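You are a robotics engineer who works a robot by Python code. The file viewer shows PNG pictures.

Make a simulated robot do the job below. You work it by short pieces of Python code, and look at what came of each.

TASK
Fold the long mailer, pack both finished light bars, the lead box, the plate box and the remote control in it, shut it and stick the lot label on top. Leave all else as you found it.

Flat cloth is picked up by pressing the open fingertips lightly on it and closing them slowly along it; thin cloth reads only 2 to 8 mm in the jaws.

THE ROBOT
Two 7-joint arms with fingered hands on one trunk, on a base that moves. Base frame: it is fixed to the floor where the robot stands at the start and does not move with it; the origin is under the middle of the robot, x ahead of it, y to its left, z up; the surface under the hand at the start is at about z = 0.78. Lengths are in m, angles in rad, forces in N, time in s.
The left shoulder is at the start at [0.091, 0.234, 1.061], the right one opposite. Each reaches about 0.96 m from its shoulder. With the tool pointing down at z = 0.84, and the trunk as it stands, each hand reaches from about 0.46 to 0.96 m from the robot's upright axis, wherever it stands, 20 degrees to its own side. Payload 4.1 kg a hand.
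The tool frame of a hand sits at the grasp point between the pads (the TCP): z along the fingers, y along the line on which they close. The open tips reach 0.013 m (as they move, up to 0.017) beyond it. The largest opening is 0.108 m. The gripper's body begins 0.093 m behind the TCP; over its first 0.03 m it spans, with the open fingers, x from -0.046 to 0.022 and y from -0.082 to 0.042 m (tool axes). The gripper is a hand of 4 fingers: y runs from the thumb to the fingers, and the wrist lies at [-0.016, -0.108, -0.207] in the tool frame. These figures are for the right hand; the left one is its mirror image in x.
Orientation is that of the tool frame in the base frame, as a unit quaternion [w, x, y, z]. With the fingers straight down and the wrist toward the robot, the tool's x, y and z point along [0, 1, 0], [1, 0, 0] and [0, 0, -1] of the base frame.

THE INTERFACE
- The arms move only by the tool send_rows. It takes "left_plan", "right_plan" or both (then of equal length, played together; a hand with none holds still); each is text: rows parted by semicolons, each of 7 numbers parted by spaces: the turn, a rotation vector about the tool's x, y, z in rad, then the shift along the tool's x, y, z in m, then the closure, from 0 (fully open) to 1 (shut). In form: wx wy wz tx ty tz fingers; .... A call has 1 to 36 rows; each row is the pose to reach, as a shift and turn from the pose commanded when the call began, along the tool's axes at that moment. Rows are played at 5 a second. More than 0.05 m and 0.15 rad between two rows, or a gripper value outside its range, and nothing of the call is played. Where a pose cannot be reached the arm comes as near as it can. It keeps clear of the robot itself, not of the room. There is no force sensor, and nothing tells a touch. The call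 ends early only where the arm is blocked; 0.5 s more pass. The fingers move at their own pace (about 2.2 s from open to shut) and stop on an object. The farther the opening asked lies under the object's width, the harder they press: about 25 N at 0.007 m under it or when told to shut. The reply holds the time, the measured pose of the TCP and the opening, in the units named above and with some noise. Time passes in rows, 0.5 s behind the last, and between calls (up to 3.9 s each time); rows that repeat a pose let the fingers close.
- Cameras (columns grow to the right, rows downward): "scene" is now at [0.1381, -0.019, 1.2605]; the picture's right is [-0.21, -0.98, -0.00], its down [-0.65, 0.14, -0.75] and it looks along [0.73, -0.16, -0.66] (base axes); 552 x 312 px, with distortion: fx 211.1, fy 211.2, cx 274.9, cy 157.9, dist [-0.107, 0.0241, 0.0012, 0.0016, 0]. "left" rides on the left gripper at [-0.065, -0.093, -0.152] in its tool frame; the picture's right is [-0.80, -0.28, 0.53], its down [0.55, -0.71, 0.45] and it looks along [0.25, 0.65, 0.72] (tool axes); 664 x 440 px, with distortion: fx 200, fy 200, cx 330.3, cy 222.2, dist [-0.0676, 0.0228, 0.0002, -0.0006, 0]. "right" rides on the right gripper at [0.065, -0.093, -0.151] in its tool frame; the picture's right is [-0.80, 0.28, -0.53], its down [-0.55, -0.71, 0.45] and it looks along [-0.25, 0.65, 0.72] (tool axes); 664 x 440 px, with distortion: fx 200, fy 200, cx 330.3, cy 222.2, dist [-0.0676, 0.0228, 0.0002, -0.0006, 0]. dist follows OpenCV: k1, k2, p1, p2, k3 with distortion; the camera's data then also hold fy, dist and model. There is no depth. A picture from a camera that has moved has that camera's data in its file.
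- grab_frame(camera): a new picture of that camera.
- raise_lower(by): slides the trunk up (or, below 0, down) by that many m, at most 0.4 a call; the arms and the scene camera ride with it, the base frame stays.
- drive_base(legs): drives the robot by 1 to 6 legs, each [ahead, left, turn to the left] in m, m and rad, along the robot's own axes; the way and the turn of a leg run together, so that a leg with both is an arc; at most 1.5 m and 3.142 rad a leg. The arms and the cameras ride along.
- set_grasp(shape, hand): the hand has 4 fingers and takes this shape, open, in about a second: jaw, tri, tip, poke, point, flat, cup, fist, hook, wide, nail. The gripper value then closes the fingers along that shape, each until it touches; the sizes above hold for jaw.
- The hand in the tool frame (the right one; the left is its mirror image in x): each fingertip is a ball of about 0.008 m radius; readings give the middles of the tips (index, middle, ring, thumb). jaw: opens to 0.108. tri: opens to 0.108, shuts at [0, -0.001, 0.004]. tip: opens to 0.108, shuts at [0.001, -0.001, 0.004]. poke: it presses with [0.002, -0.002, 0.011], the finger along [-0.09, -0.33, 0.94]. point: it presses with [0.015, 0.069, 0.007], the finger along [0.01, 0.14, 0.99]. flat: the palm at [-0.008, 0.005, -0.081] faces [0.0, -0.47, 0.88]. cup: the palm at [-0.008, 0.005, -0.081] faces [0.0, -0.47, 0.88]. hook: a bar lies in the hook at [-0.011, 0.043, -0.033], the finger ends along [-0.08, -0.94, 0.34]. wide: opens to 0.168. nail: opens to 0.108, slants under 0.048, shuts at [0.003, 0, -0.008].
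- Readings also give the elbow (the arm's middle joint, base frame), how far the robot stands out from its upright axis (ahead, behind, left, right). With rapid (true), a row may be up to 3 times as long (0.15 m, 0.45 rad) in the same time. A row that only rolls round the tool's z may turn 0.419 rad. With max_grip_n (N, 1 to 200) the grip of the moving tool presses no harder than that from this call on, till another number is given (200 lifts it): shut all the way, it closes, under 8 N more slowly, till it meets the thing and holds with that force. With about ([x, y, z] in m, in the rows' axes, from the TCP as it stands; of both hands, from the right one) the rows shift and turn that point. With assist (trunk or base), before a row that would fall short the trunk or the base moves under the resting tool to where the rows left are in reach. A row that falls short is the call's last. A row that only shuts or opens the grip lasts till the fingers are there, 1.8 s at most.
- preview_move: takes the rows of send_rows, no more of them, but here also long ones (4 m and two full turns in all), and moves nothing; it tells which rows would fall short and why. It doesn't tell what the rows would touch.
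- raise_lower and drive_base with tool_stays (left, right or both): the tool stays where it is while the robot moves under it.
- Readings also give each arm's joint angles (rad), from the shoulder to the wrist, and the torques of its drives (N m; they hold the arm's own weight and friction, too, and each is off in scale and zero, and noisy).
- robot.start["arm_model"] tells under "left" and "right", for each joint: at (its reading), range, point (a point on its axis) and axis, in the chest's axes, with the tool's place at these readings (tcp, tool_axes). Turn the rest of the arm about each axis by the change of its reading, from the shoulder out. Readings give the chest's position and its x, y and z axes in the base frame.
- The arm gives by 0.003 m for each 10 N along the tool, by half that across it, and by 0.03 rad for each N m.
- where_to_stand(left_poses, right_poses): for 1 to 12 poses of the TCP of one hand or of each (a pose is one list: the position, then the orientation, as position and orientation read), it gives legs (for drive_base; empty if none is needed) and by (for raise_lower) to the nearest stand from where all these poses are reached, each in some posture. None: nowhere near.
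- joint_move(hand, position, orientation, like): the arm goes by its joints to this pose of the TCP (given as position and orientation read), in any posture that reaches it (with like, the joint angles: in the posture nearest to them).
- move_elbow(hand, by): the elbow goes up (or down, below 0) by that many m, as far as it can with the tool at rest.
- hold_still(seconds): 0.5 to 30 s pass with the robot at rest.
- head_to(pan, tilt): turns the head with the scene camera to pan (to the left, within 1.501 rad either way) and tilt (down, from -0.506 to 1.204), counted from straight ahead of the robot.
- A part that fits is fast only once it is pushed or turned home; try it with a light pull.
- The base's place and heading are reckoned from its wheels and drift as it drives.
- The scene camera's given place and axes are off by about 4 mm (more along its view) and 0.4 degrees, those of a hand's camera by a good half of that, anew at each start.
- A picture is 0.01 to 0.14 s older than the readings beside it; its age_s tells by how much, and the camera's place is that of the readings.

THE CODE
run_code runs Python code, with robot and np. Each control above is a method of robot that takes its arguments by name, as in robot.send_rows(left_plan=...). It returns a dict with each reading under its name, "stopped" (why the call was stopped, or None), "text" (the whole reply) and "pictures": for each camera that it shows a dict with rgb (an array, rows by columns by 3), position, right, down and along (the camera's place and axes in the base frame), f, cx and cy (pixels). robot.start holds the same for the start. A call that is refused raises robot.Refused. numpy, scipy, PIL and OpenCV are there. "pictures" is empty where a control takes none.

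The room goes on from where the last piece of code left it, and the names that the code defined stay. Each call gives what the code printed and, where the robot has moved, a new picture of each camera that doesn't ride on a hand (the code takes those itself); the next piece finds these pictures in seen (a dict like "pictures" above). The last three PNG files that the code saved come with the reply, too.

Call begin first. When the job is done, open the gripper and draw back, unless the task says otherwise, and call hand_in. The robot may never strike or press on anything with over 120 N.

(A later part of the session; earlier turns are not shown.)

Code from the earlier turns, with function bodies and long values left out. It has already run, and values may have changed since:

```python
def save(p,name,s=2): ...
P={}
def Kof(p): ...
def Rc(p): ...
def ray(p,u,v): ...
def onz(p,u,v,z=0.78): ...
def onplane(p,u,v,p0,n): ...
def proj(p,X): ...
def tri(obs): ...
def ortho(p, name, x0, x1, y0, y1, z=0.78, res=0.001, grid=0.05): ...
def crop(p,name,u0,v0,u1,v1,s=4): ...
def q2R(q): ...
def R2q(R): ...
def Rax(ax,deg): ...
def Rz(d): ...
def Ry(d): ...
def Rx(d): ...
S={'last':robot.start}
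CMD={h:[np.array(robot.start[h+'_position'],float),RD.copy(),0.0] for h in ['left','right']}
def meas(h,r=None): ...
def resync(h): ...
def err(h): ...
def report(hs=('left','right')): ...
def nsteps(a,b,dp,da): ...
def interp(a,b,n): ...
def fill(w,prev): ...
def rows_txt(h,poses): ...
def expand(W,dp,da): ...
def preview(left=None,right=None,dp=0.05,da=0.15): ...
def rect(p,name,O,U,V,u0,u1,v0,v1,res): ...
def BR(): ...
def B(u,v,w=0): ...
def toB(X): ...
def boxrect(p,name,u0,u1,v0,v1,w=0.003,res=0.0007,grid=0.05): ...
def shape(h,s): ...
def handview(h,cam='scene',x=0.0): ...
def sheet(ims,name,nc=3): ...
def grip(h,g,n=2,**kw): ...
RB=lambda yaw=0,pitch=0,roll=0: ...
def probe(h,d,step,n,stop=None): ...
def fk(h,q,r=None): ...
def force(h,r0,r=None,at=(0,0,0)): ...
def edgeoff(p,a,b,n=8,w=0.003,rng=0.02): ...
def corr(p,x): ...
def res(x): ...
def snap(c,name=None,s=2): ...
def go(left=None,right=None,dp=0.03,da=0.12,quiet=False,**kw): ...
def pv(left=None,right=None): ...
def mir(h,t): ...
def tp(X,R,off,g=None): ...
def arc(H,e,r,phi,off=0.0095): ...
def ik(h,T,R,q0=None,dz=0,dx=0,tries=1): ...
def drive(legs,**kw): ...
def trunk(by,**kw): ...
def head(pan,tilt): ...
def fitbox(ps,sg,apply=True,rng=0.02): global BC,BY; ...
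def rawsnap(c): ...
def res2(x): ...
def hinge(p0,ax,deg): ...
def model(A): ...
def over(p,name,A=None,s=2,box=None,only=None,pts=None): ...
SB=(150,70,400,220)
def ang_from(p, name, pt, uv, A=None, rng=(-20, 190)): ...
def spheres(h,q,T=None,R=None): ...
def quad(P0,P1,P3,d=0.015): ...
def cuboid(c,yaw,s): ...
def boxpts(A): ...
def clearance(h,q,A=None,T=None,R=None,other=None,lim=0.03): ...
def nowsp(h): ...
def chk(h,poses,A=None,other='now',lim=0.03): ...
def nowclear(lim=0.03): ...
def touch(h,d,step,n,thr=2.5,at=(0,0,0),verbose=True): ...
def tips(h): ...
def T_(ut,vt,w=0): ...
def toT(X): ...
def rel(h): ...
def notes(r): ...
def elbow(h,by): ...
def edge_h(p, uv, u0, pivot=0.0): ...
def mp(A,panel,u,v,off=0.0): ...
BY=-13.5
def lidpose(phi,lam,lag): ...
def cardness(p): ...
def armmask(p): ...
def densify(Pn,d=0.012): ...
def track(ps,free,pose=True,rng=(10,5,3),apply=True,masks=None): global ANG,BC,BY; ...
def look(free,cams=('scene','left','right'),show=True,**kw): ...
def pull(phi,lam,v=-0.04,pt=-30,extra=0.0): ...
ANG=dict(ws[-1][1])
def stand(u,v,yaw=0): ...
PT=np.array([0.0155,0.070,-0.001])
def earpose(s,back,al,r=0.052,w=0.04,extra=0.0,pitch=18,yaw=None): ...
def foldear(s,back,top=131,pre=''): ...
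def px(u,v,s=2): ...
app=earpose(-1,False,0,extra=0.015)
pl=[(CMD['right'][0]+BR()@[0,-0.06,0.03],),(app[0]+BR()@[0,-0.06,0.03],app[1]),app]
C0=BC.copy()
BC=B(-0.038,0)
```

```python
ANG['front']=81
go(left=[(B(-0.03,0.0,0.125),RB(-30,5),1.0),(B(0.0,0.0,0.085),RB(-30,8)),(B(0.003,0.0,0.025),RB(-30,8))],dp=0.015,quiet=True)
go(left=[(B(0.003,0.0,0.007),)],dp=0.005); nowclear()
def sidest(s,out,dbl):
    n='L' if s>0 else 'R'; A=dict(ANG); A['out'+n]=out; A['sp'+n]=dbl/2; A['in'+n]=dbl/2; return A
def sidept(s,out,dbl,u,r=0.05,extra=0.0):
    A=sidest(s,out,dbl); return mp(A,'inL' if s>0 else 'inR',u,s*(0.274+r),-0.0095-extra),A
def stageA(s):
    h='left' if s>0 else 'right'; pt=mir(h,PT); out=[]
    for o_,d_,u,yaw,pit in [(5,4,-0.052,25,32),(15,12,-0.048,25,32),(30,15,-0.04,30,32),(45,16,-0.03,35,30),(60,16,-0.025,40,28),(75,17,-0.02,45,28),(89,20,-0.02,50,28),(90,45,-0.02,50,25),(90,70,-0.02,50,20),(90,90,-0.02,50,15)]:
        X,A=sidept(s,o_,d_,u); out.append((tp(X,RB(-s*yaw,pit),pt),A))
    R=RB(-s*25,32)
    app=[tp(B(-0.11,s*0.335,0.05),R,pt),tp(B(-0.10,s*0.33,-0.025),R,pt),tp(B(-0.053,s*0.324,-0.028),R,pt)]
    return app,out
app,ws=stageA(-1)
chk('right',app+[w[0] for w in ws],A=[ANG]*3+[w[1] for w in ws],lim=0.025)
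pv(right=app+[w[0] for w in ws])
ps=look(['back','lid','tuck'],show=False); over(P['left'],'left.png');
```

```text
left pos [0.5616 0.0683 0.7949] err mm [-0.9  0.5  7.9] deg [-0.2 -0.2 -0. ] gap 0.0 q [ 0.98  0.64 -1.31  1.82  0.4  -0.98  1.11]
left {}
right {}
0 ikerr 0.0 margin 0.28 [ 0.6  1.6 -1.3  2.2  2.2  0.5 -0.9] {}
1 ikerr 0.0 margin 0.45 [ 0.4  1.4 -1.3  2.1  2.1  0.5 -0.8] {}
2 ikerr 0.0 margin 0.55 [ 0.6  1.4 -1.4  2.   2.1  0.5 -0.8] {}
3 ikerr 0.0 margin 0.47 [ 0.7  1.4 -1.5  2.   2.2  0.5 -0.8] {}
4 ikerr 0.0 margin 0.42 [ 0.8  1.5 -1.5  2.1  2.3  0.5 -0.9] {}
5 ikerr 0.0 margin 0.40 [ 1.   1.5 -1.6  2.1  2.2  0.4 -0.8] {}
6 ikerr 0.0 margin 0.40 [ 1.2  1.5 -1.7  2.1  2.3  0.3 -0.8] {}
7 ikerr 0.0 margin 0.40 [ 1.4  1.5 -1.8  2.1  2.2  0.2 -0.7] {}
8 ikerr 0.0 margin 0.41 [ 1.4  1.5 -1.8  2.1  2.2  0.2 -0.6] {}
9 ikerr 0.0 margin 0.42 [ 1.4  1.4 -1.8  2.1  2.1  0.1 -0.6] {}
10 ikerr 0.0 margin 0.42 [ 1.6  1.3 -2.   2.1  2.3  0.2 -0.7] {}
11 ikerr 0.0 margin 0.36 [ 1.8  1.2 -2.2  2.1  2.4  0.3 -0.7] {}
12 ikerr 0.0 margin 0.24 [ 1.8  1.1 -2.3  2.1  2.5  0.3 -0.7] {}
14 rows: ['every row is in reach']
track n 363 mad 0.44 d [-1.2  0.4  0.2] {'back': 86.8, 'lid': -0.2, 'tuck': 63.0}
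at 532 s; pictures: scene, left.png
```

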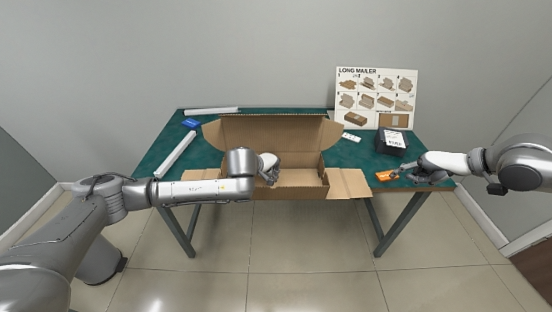

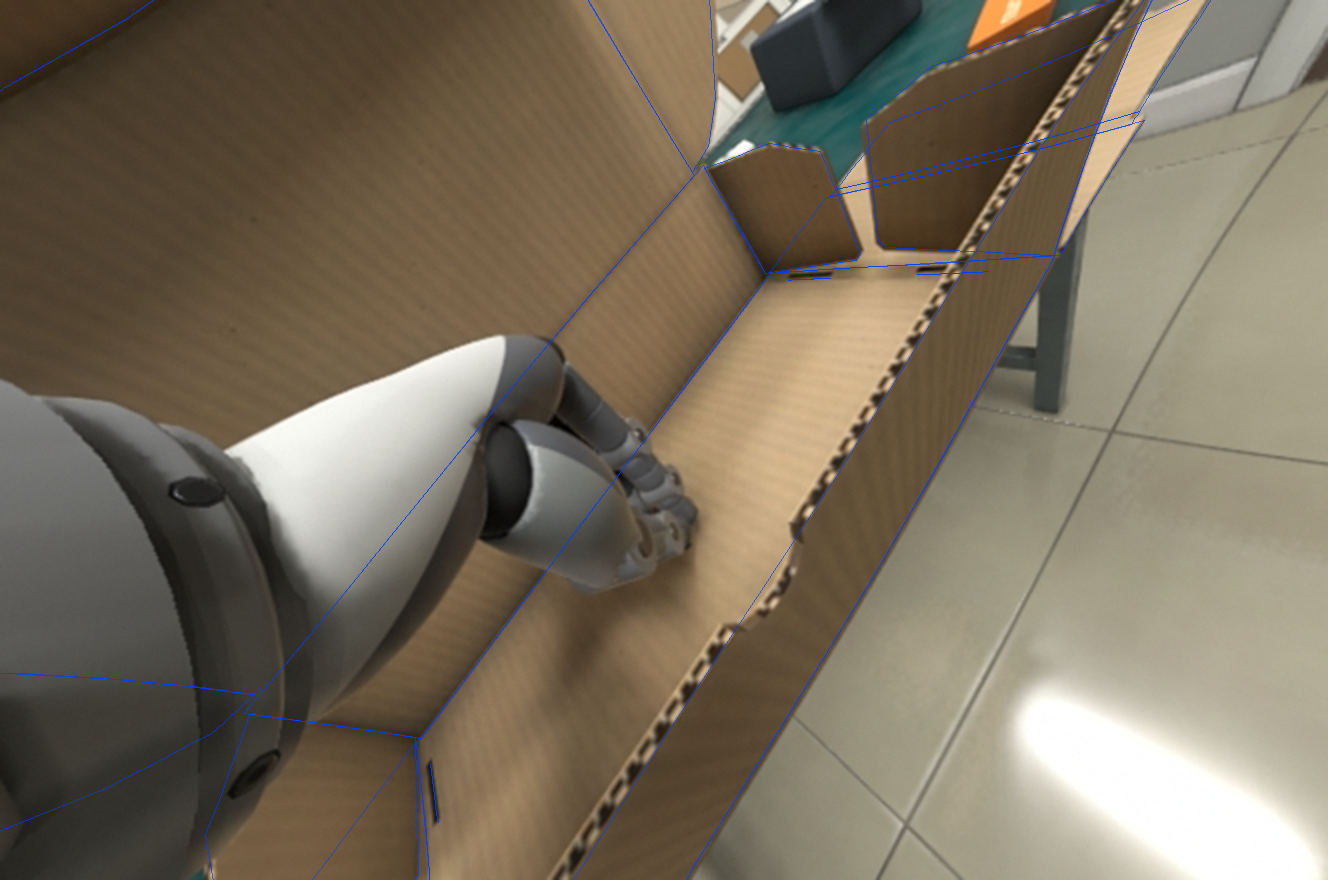

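```python
ptR=mir('right',PT); Rq=RB(15,12); Hf=(-0.0765,-0.10,0.002)
go(right=[tp(B(-0.12,-0.25,0.11),Rq,ptR),tp(B(-0.115,-0.10,0.06),Rq,ptR)]); nowclear()
r0=S['last']
go(right=[tp(arc(Hf,(-1,0,0),0.062,a),Rq,ptR) for a in (80,90,97)],dp=0.004); print(force('right',r0)@BR())
over(snap('left'),'left0.png',A=dict(ANG,front=93))
go(right=[tp(B(-0.12,-0.10,0.062),Rq,ptR)],dp=0.006)
over(snap('left'),'left.png',A=dict(ANG,front=86))
def stageA(s):
    h='left' if s>0 else 'right'; pt=mir(h,PT); out=[]
    for o_,d_,u,yaw,pit in [(3,2,-0.058,10,20),(15,12,-0.055,10,20),(30,15,-0.045,15,20),(45,16,-0.035,20,20),(60,16,-0.025,25,20),(75,17,-0.02,30,18),(89,20,-0.02,35,16),(90,45,-0.02,35,14),(90,70,-0.02,35,10),(90,90,-0.02,35,5)]:
        X,A=sidept(s,o_,d_,u); out.append((tp(X,RB(-s*yaw,pit),pt),A))
    R=RB(-s*10,20)
    app=[tp(B(-0.11,s*0.325,0.05),R,pt),tp(B(-0.10,s*0.325,-0.035),R,pt),tp(B(-0.058,s*0.324,-0.038),R,pt)]
    return app,out
app,ws=stageA(-1)
chk('right',app+[w[0] for w in ws],A=[ANG]*3+[w[1] for w in ws],lim=0.025);
```

```text
right pos [ 0.3536 -0.0199  0.8253] err mm [-3.2  1.8  0.8] deg [-0.1  0.1  0.1] gap 0.1038 q [ 1.13  1.07 -1.88  2.48 -0.1  -1.3   1.85]
left {}
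right {}
right pos [ 0.391  -0.0279  0.829 ] err mm [-1.6  1.8 -0.2] deg [-0.1 -0.   0.2] gap 0.1038 q [ 1.18  1.08 -1.85  2.4  -0.02 -1.2   1.84]
[-5.9131 -0.9873  3.0209]
right pos [ 0.3515 -0.0192  0.8266] err mm [-0.4  1.4  0.1] deg [-0.1  0.1  0.2] gap 0.0001 q [ 1.11  1.07 -1.88  2.48 -0.11 -1.3   1.85]
0 ikerr 0.0 margin 0.30 [ 0.2  1.5 -1.1  2.2 -0.5 -0.6  1.9] {}
1 ikerr 0.0 margin 0.50 [-0.   1.2 -0.8  2.  -0.5 -0.5  1.6] {}
2 ikerr 0.0 margin 0.56 [ 0.   1.1 -0.7  1.9 -0.3 -0.5  1.3] {}
3 ikerr 0.0 margin 0.47 [ 0.1  1.2 -0.8  2.  -0.2 -0.6  1.4] {}
4 ikerr 0.0 margin 0.39 [ 0.2  1.3 -0.9  2.1 -0.2 -0.6  1.5] {}
5 ikerr 0.0 margin 0.37 [ 0.4  1.4 -1.   2.1 -0.2 -0.5  1.6] {}
6 ikerr 0.0 margin 0.35 [ 0.6  1.5 -1.2  2.2 -0.1 -0.5  1.5] {}
7 ikerr 0.0 margin 0.35 [ 0.7  1.5 -1.3  2.2 -0.  -0.4  1.5] {}
8 ikerr 0.0 margin 0.33 [ 0.9  1.5 -1.4  2.2  0.2 -0.4  1.3] {}
9 ikerr 0.0 margin 0.31 [ 1.   1.4 -1.4  2.2  0.4 -0.4  1.1] {}
10 ikerr 0.0 margin 0.29 [ 1.   1.3 -1.4  2.2  0.5 -0.6  1.1] {}
11 ikerr 0.0 margin 0.28 [ 0.9  1.2 -1.2  2.2  0.6 -0.7  0.9] {}
12 ikerr 0.0 margin 0.30 [ 0.8  1.1 -1.1  2.2  0.8 -0.9  0.8] {}
at 540 s; pictures: scene, left0.png, left.png
```

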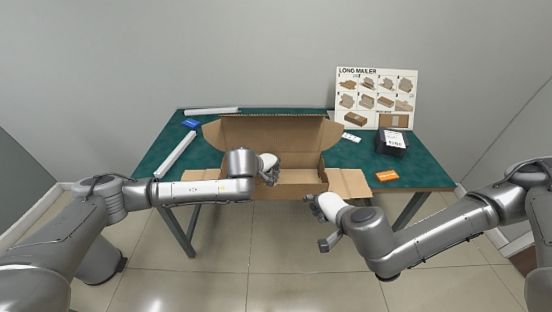

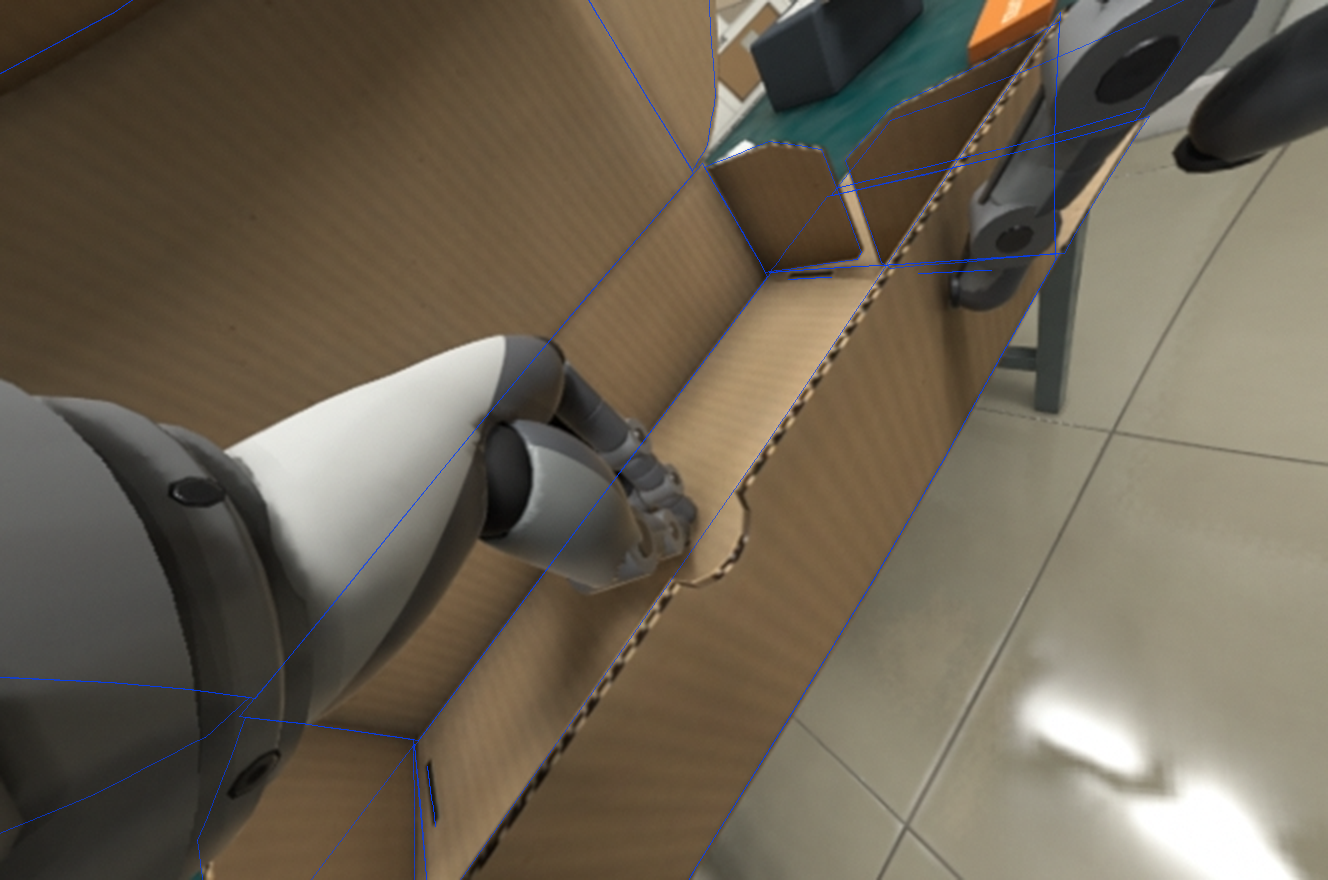

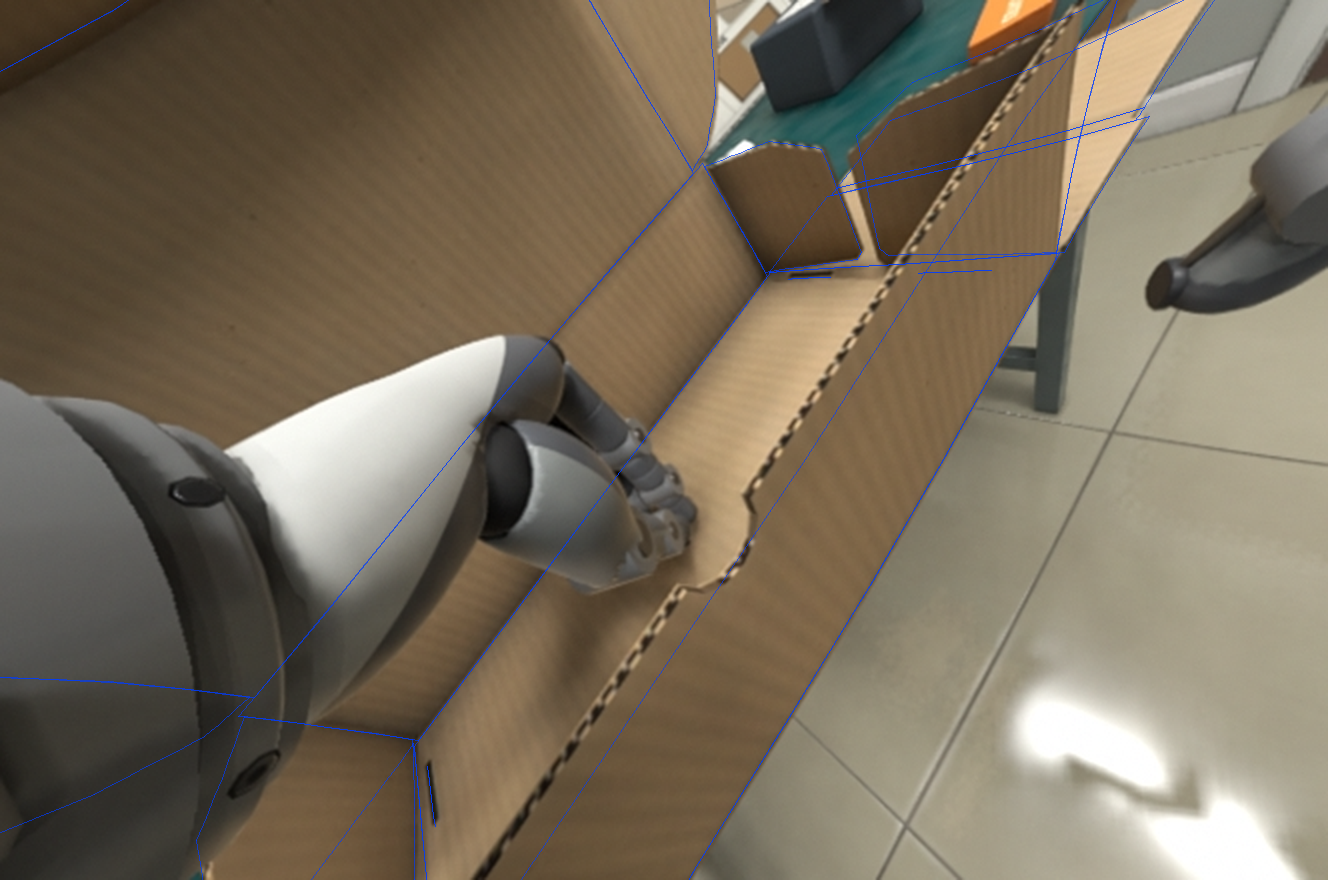

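```python
ANG['front']=91
go(right=app,dp=0.02); nowclear(); ims=[]
for i in range(7):
    go(right=[ws[i][0]],dp=0.008,quiet=True); ANG=dict(ws[i][1])
    if i in (1,2,3,4,5,6): ims.append(over(snap('scene'),None,s=4,box=(270,100,400,220)))
sheet(ims,'seq.png'); report(['right'])
over(snap('left'),'left.png'); over(snap('right'),'right.png');
```

```text
right pos [ 0.3644 -0.2461  0.7147] err mm [-0.5  0.8 -2.4] deg [-0.2  0.   0.3] gap 0.0001 q [ 0.78  1.37 -1.76  1.88 -0.79 -0.66  2.35]
left {'front': ('thumb', 27)}
right {}
right pos [ 0.4437 -0.1384  0.9014] err mm [-0.5  0.6 -0.1] deg [-0.2  0.1  0. ] gap 0.1037 q [ 1.48  1.42 -2.02  2.12 -0.19 -0.29  1.82]
at 555 s; pictures: scene, seq.png, left.png, right.png
```

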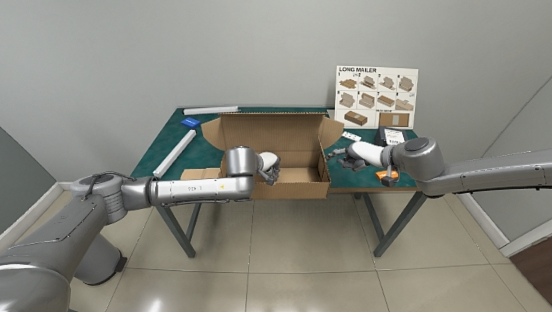

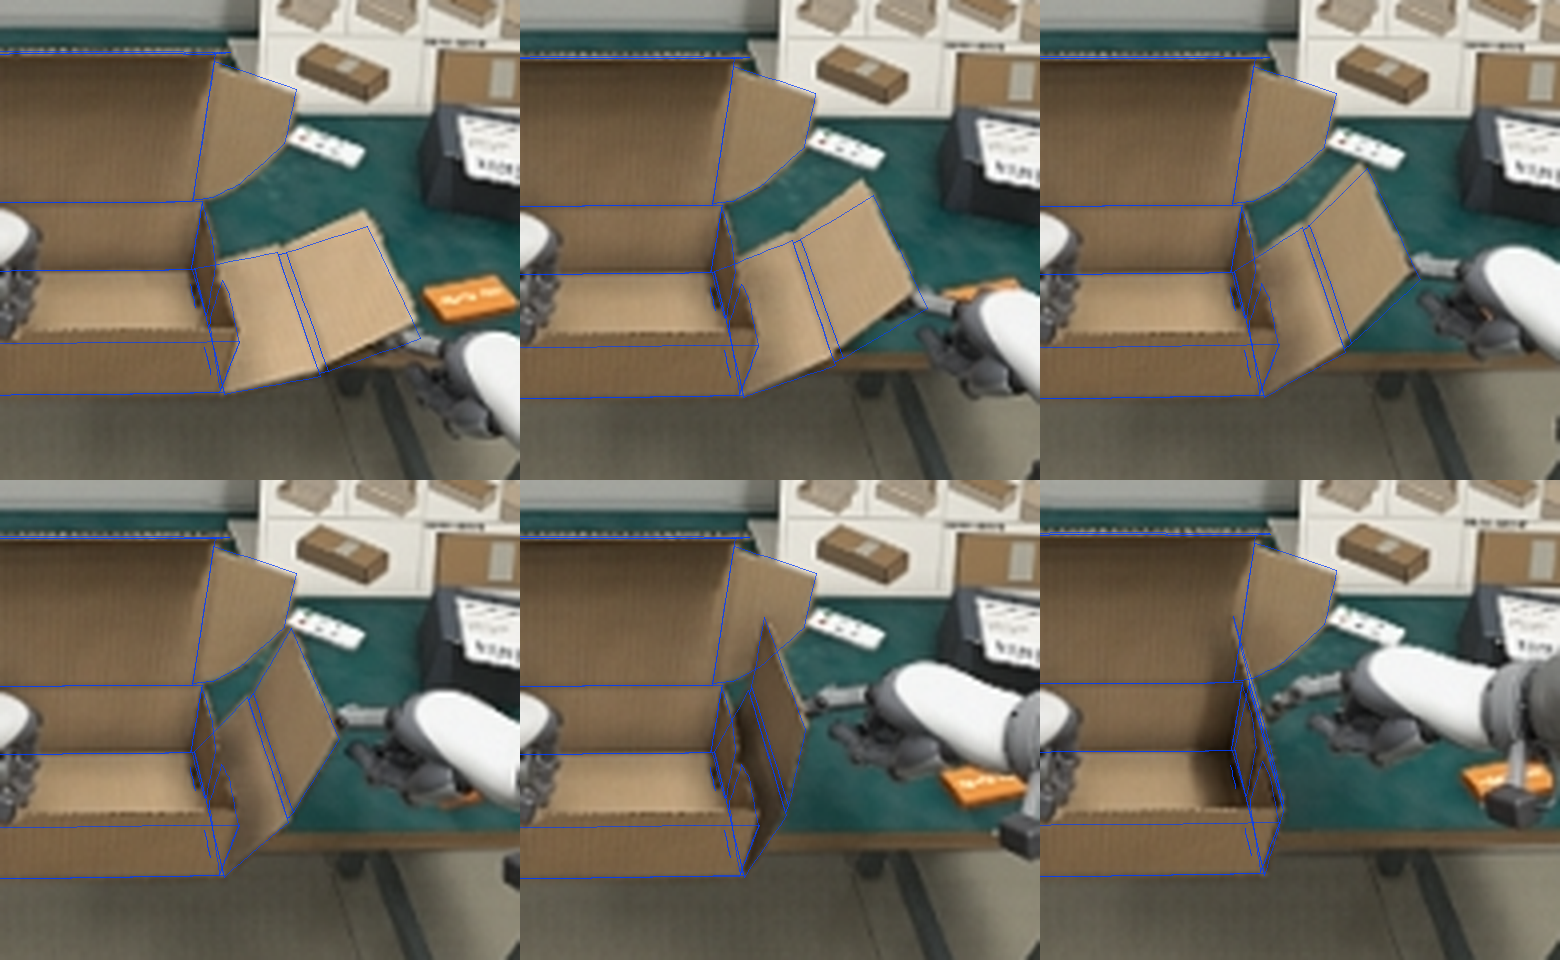

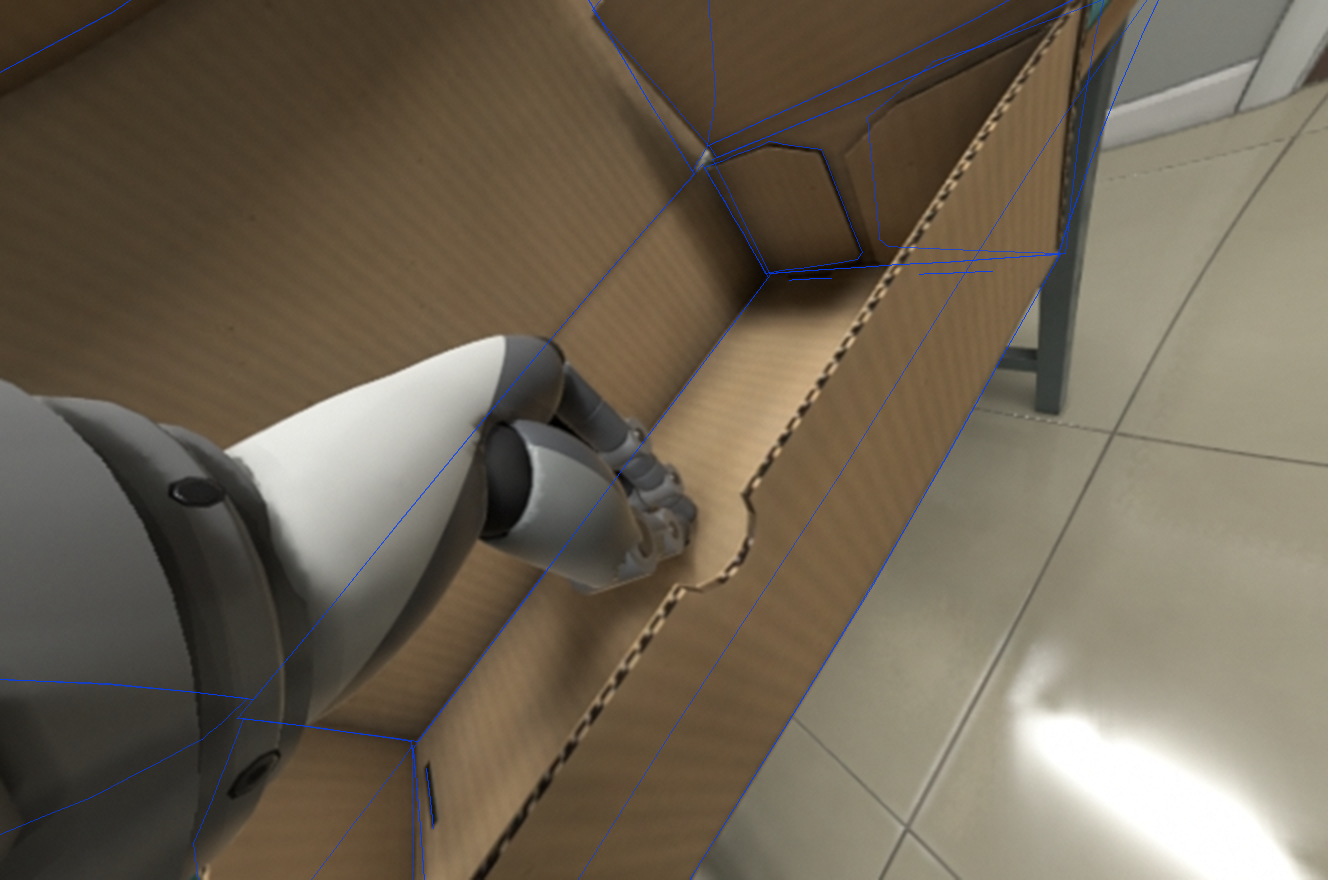

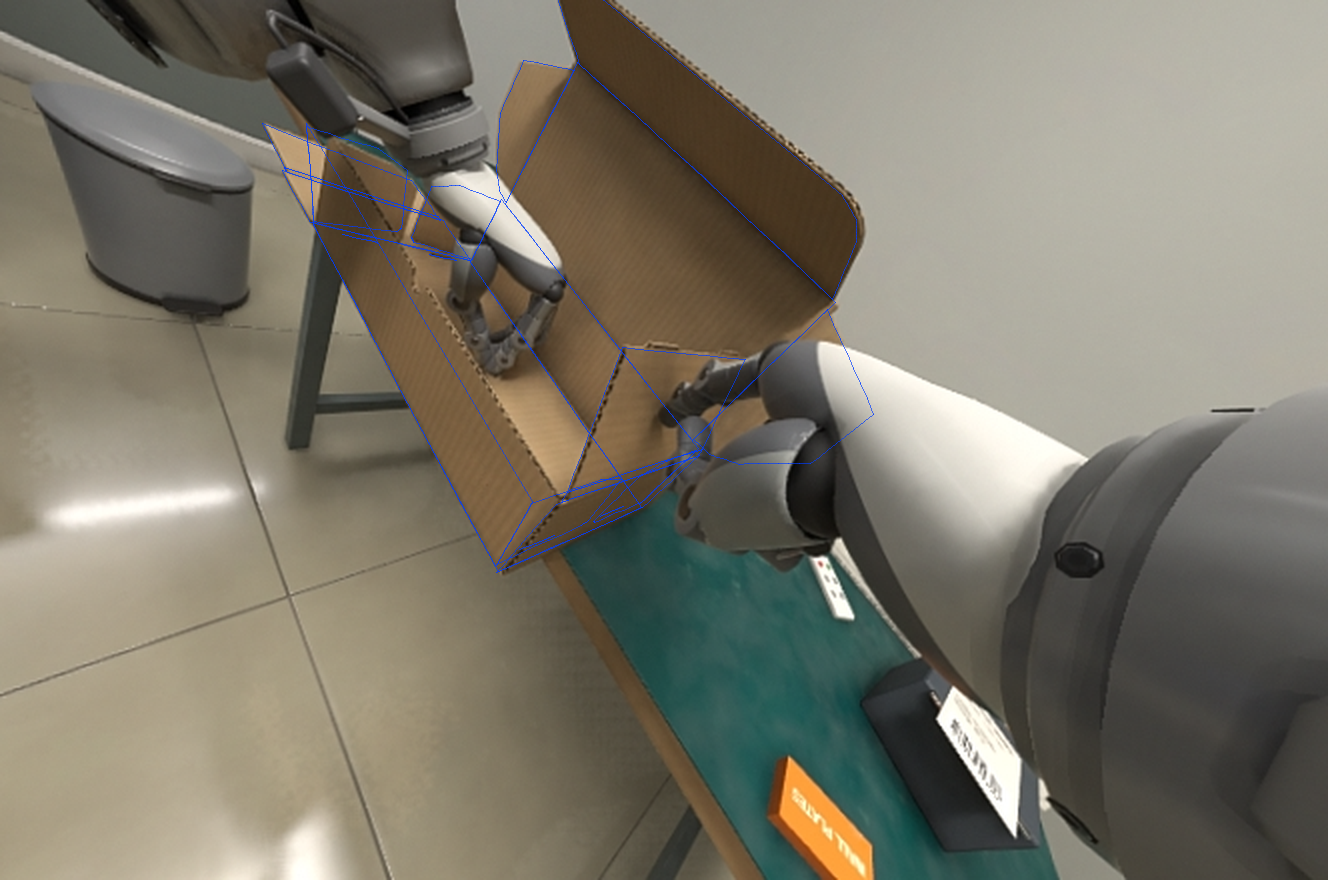

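```python
ANG['front']=91; app,ws=stageA(-1); ims=[]
r0=S['last']
for i in (7,8):
    go(right=[ws[i][0]],dp=0.006,quiet=True); ANG=dict(ws[i][1]); print(force('right',r0)@BR(),tips('right')[0])
    ims.append(over(snap('right'),None,s=2,box=(150,80,480,340)))
go(right=[ws[7][0],ws[6][0],ws[5][0],ws[4][0],ws[3][0]],dp=0.012,quiet=True)
go(right=[(CMD['right'][0]+BR()@[-0.02,-0.03,0.02],)],quiet=True)
ANG=sidest(-1,60,30)
look(['back','lid','tuck','outR','spR','inR'],show=False)
sheet(ims,'seq.png',2); over(P['right'],'right.png'); over(P['scene'],'scene.png',s=6,box=SB);
```

```text
[ 0.1779 -0.8731  0.376 ] [-0.0212 -0.1551  0.1321]
[-0.6503 -0.1068  1.5705] [-0.0222 -0.1356  0.1157]
track n 362 mad 0.30 d [ 1.1 -1.6  0.3] {'back': 87.0, 'lid': -0.3, 'tuck': 62.7, 'outR': 62.1, 'spR': 24.8, 'inR': 7.8}
at 562 s; pictures: scene, seq.png, right.png, scene.png
```

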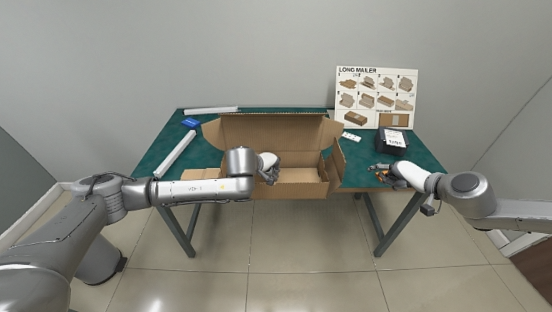

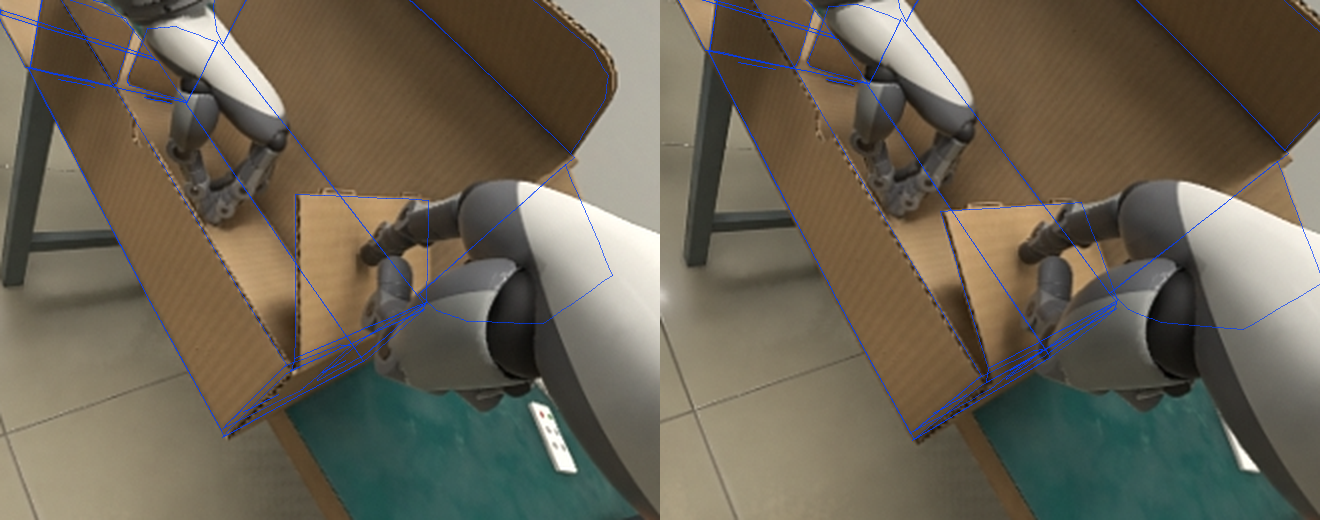

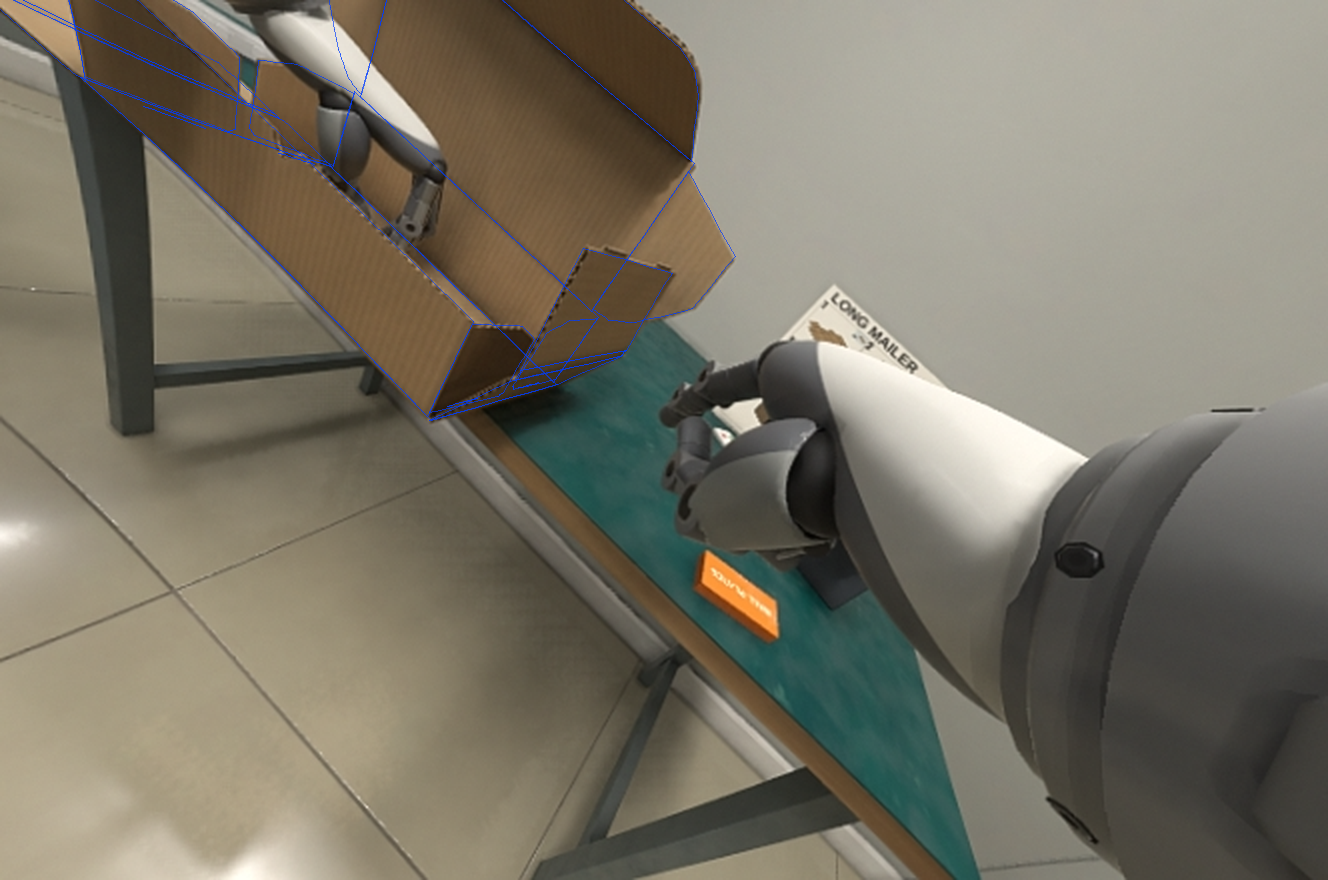

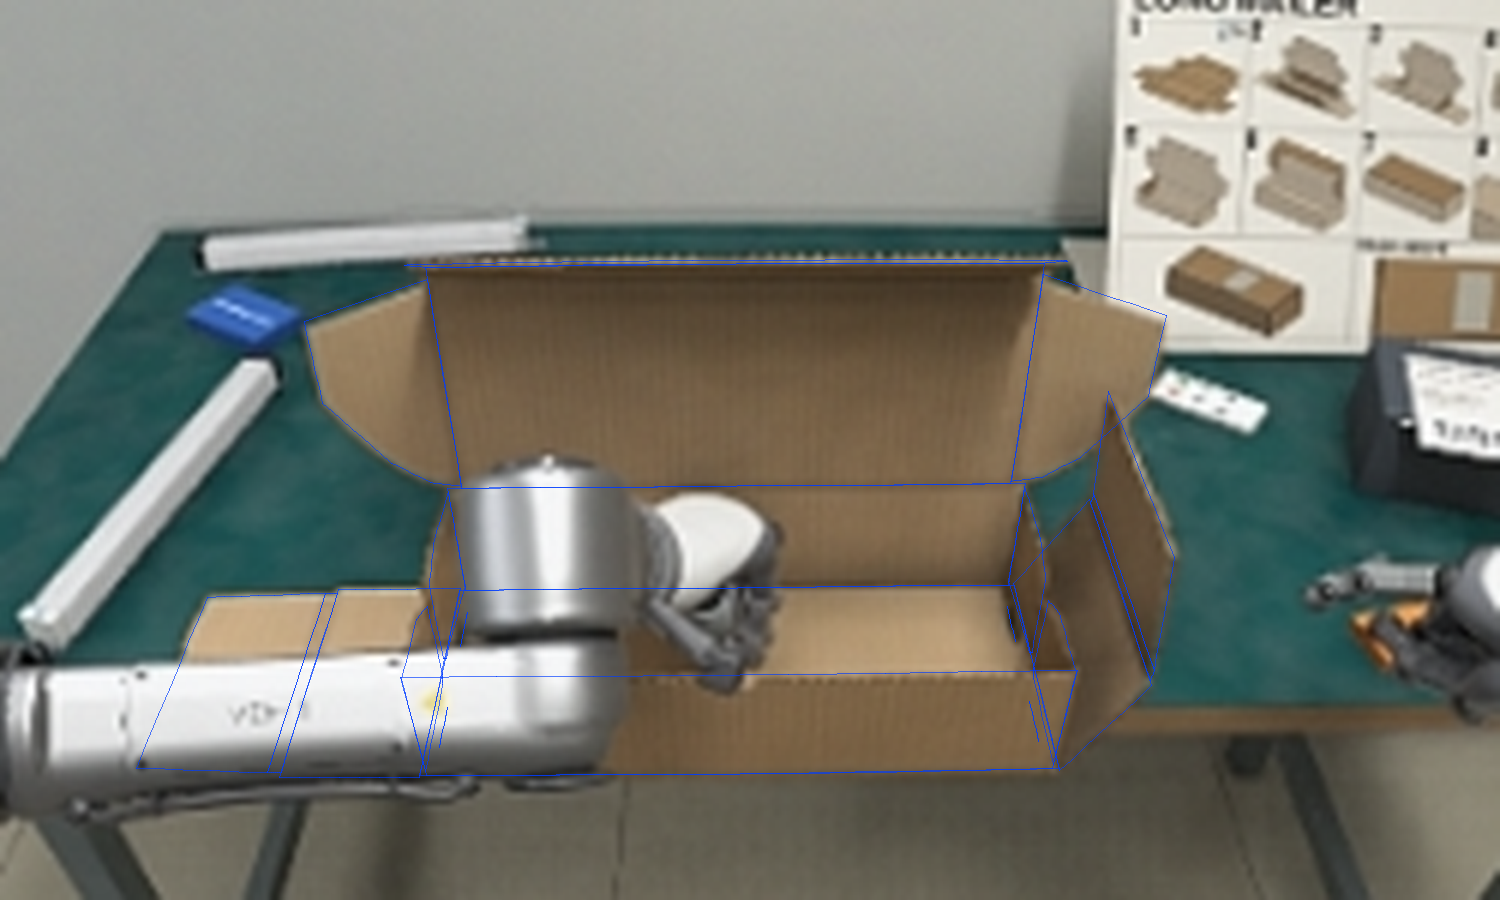

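```python
ANG['front']=89.5
def jawpose(s,F,Th,u=-0.012,squeeze=0.0):
    F=np.array(F);Th=np.array(Th); d=F-Th; L=np.linalg.norm(d); pit=np.degrees(np.arctan2(d[1],-d[0]))
    R=RB(-s*90,pit); m=(F+Th)/2; g=(0.0615-(L-squeeze)/2)/0.0535
    return (B(u,s*m[0],m[1])-0.0035*R[:,2],R,float(np.clip(g,0,1)))
def Fpt(out,th,r=0.058,extra=0.0):
    o=np.radians(out); t=np.radians(th); m=np.radians((out+th)/2)
    C2=np.array([0.184,0.0015])+0.082*np.array([np.cos(o),np.sin(o)])+0.008*np.array([np.cos(m),np.sin(m)])
    return C2+r*np.array([np.cos(t),np.sin(t)])+(0.0095+extra)*np.array([np.sin(t),-np.cos(t)])
def stageB(s):
    out=[]
    for o_,th,ex in [(62,95,0.02),(62,95,0),(76,112,0),(90,130,0),(90,150,0),(90,170,0)]:
        F=Fpt(o_,th,0.055,ex); a=np.radians(22); out.append((jawpose(s,F,F+0.092*np.array([np.cos(a),-np.sin(a)])),sidest(s,o_,th-o_)))
    for th,w in [(180,0.066),(195,0.062),(210,0.056),(225,0.047),(240,0.036),(252,0.029),(262,0.026),(270,0.025)]:
        out.append((jawpose(s,Fpt(90,th),(0.1945,w)),sidest(s,90,th-90)))
    return out
shape('right','jaw')
wb=stageB(-1)
pre=[(wb[0][0][0]+BR()@[-0.03,-0.05,0.04],RB(70,15),0.29)]
chk('right',pre+[w[0] for w in wb],A=[ANG]+[w[1] for w in wb],lim=0.02)
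print([round(w[0][2],2) for w in wb])
pv(right=pre+[w[0] for w in wb])
```

```text
0 ikerr 0.0 margin 1.08 [ 1.1  1.4 -1.4  1.4 -0.5  0.9  1.6] {}
1 ikerr 0.0 margin 0.74 [ 1.1  1.1 -1.4  1.1 -0.3  1.3  1.3] {}
2 ikerr 0.0 margin 0.76 [ 1.1  1.1 -1.3  1.1 -0.4  1.2  1.4] {}
3 ikerr 0.0 margin 0.83 [ 1.1  1.1 -1.3  1.2 -0.5  1.2  1.4] {}
4 ikerr 0.0 margin 0.90 [ 1.1  1.  -1.3  1.2 -0.5  1.1  1.5] {}
5 ikerr 0.0 margin 0.93 [ 1.1  1.  -1.3  1.2 -0.5  1.1  1.5] {}
6 ikerr 0.0 margin 0.95 [ 1.   1.  -1.3  1.2 -0.5  1.1  1.5] {}
7 ikerr 0.0 margin 0.96 [ 1.   0.9 -1.3  1.2 -0.5  1.   1.5] {}
8 ikerr 0.0 margin 0.99 [ 1.1  0.9 -1.3  1.2 -0.7  1.   1.6] {}
9 ikerr 0.0 margin 1.00 [ 1.1  0.9 -1.3  1.2 -0.8  1.   1.7] {}
10 ikerr 0.0 margin 1.00 [ 1.1  0.9 -1.3  1.2 -0.9  1.   1.7] {}
11 ikerr 0.0 margin 1.00 [ 1.1  0.9 -1.3  1.2 -0.9  1.   1.7] {}
12 ikerr 0.0 margin 0.99 [ 1.1  0.9 -1.3  1.2 -0.9  1.   1.7] {}
13 ikerr 0.0 margin 0.99 [ 1.1  0.9 -1.3  1.2 -0.9  1.   1.7] {}
14 ikerr 0.0 margin 0.99 [ 1.1  0.9 -1.3  1.2 -0.9  1.   1.7] {}
[0.29, 0.29, 0.29, 0.29, 0.29, 0.29, 0.39, 0.42, 0.47, 0.53, 0.63, 0.72, 0.81, 0.89]
16 rows: ['every row is in reach']
at 563 s; pictures: scene
```

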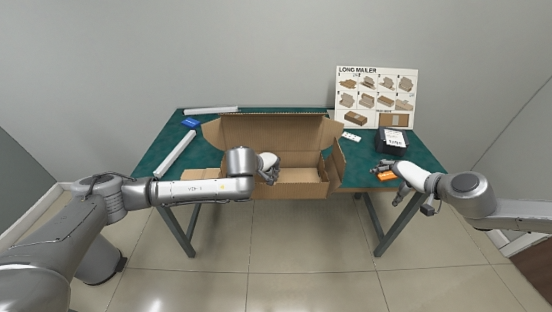

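```python
go(right=pre+[wb[0][0]],dp=0.02,da=0.08,max_grip_n=25); nowclear(); ims=[]
go(right=[w[0] for w in wb[1:6]],dp=0.008); ANG=dict(wb[5][1]); r0=S['last']
ims.append(over(snap('left'),None,s=2,box=(280,0,600,200)))
for i in (6,7,8):
    go(right=[wb[i][0]]*2,dp=0.004,quiet=True); ANG=dict(wb[i][1]); print(np.round(force('right',r0)@BR(),1),np.round(tips('right')[[1,3]].ravel()*1000,1))
    ims.append(over(snap('left'),None,s=2,box=(280,0,600,200)))
sheet(ims,'seq.png',2); over(snap('right'),'right.png'); over(snap('scene'),'scene.png',s=6,box=SB);
```

```text
right pos [ 0.4838 -0.2146  0.9046] err mm [-1.1  1.4 -0.5] deg [-0.4  0.1  0.1] gap 0.0794 q [ 0.98  1.09 -1.13  1.07 -0.57  1.33  1.42]
left {'front': ('thumb', 29)}
right {}
right pos [ 0.5094 -0.0957  0.8737] err mm [-1.7  0.8 -0.8] deg [-0.2  0.1  0.1] gap 0.0774 q [ 0.99  0.96 -1.16  1.22 -0.65  1.08  1.56]
[ 0.9  0.  -0.2] [  -4.2 -116.5   97.6  -10.3 -192.7   65.9]
[ 0.3 -2.6  1.4] [  -3.9 -119.1   83.4   -9.1 -191.1   64.6]
[ 0.6 -0.6 -0.2] [  -3.9 -121.3   64.9   -9.4 -195.8   56.7]
at 576 s; pictures: scene, seq.png, right.png, scene.png
```

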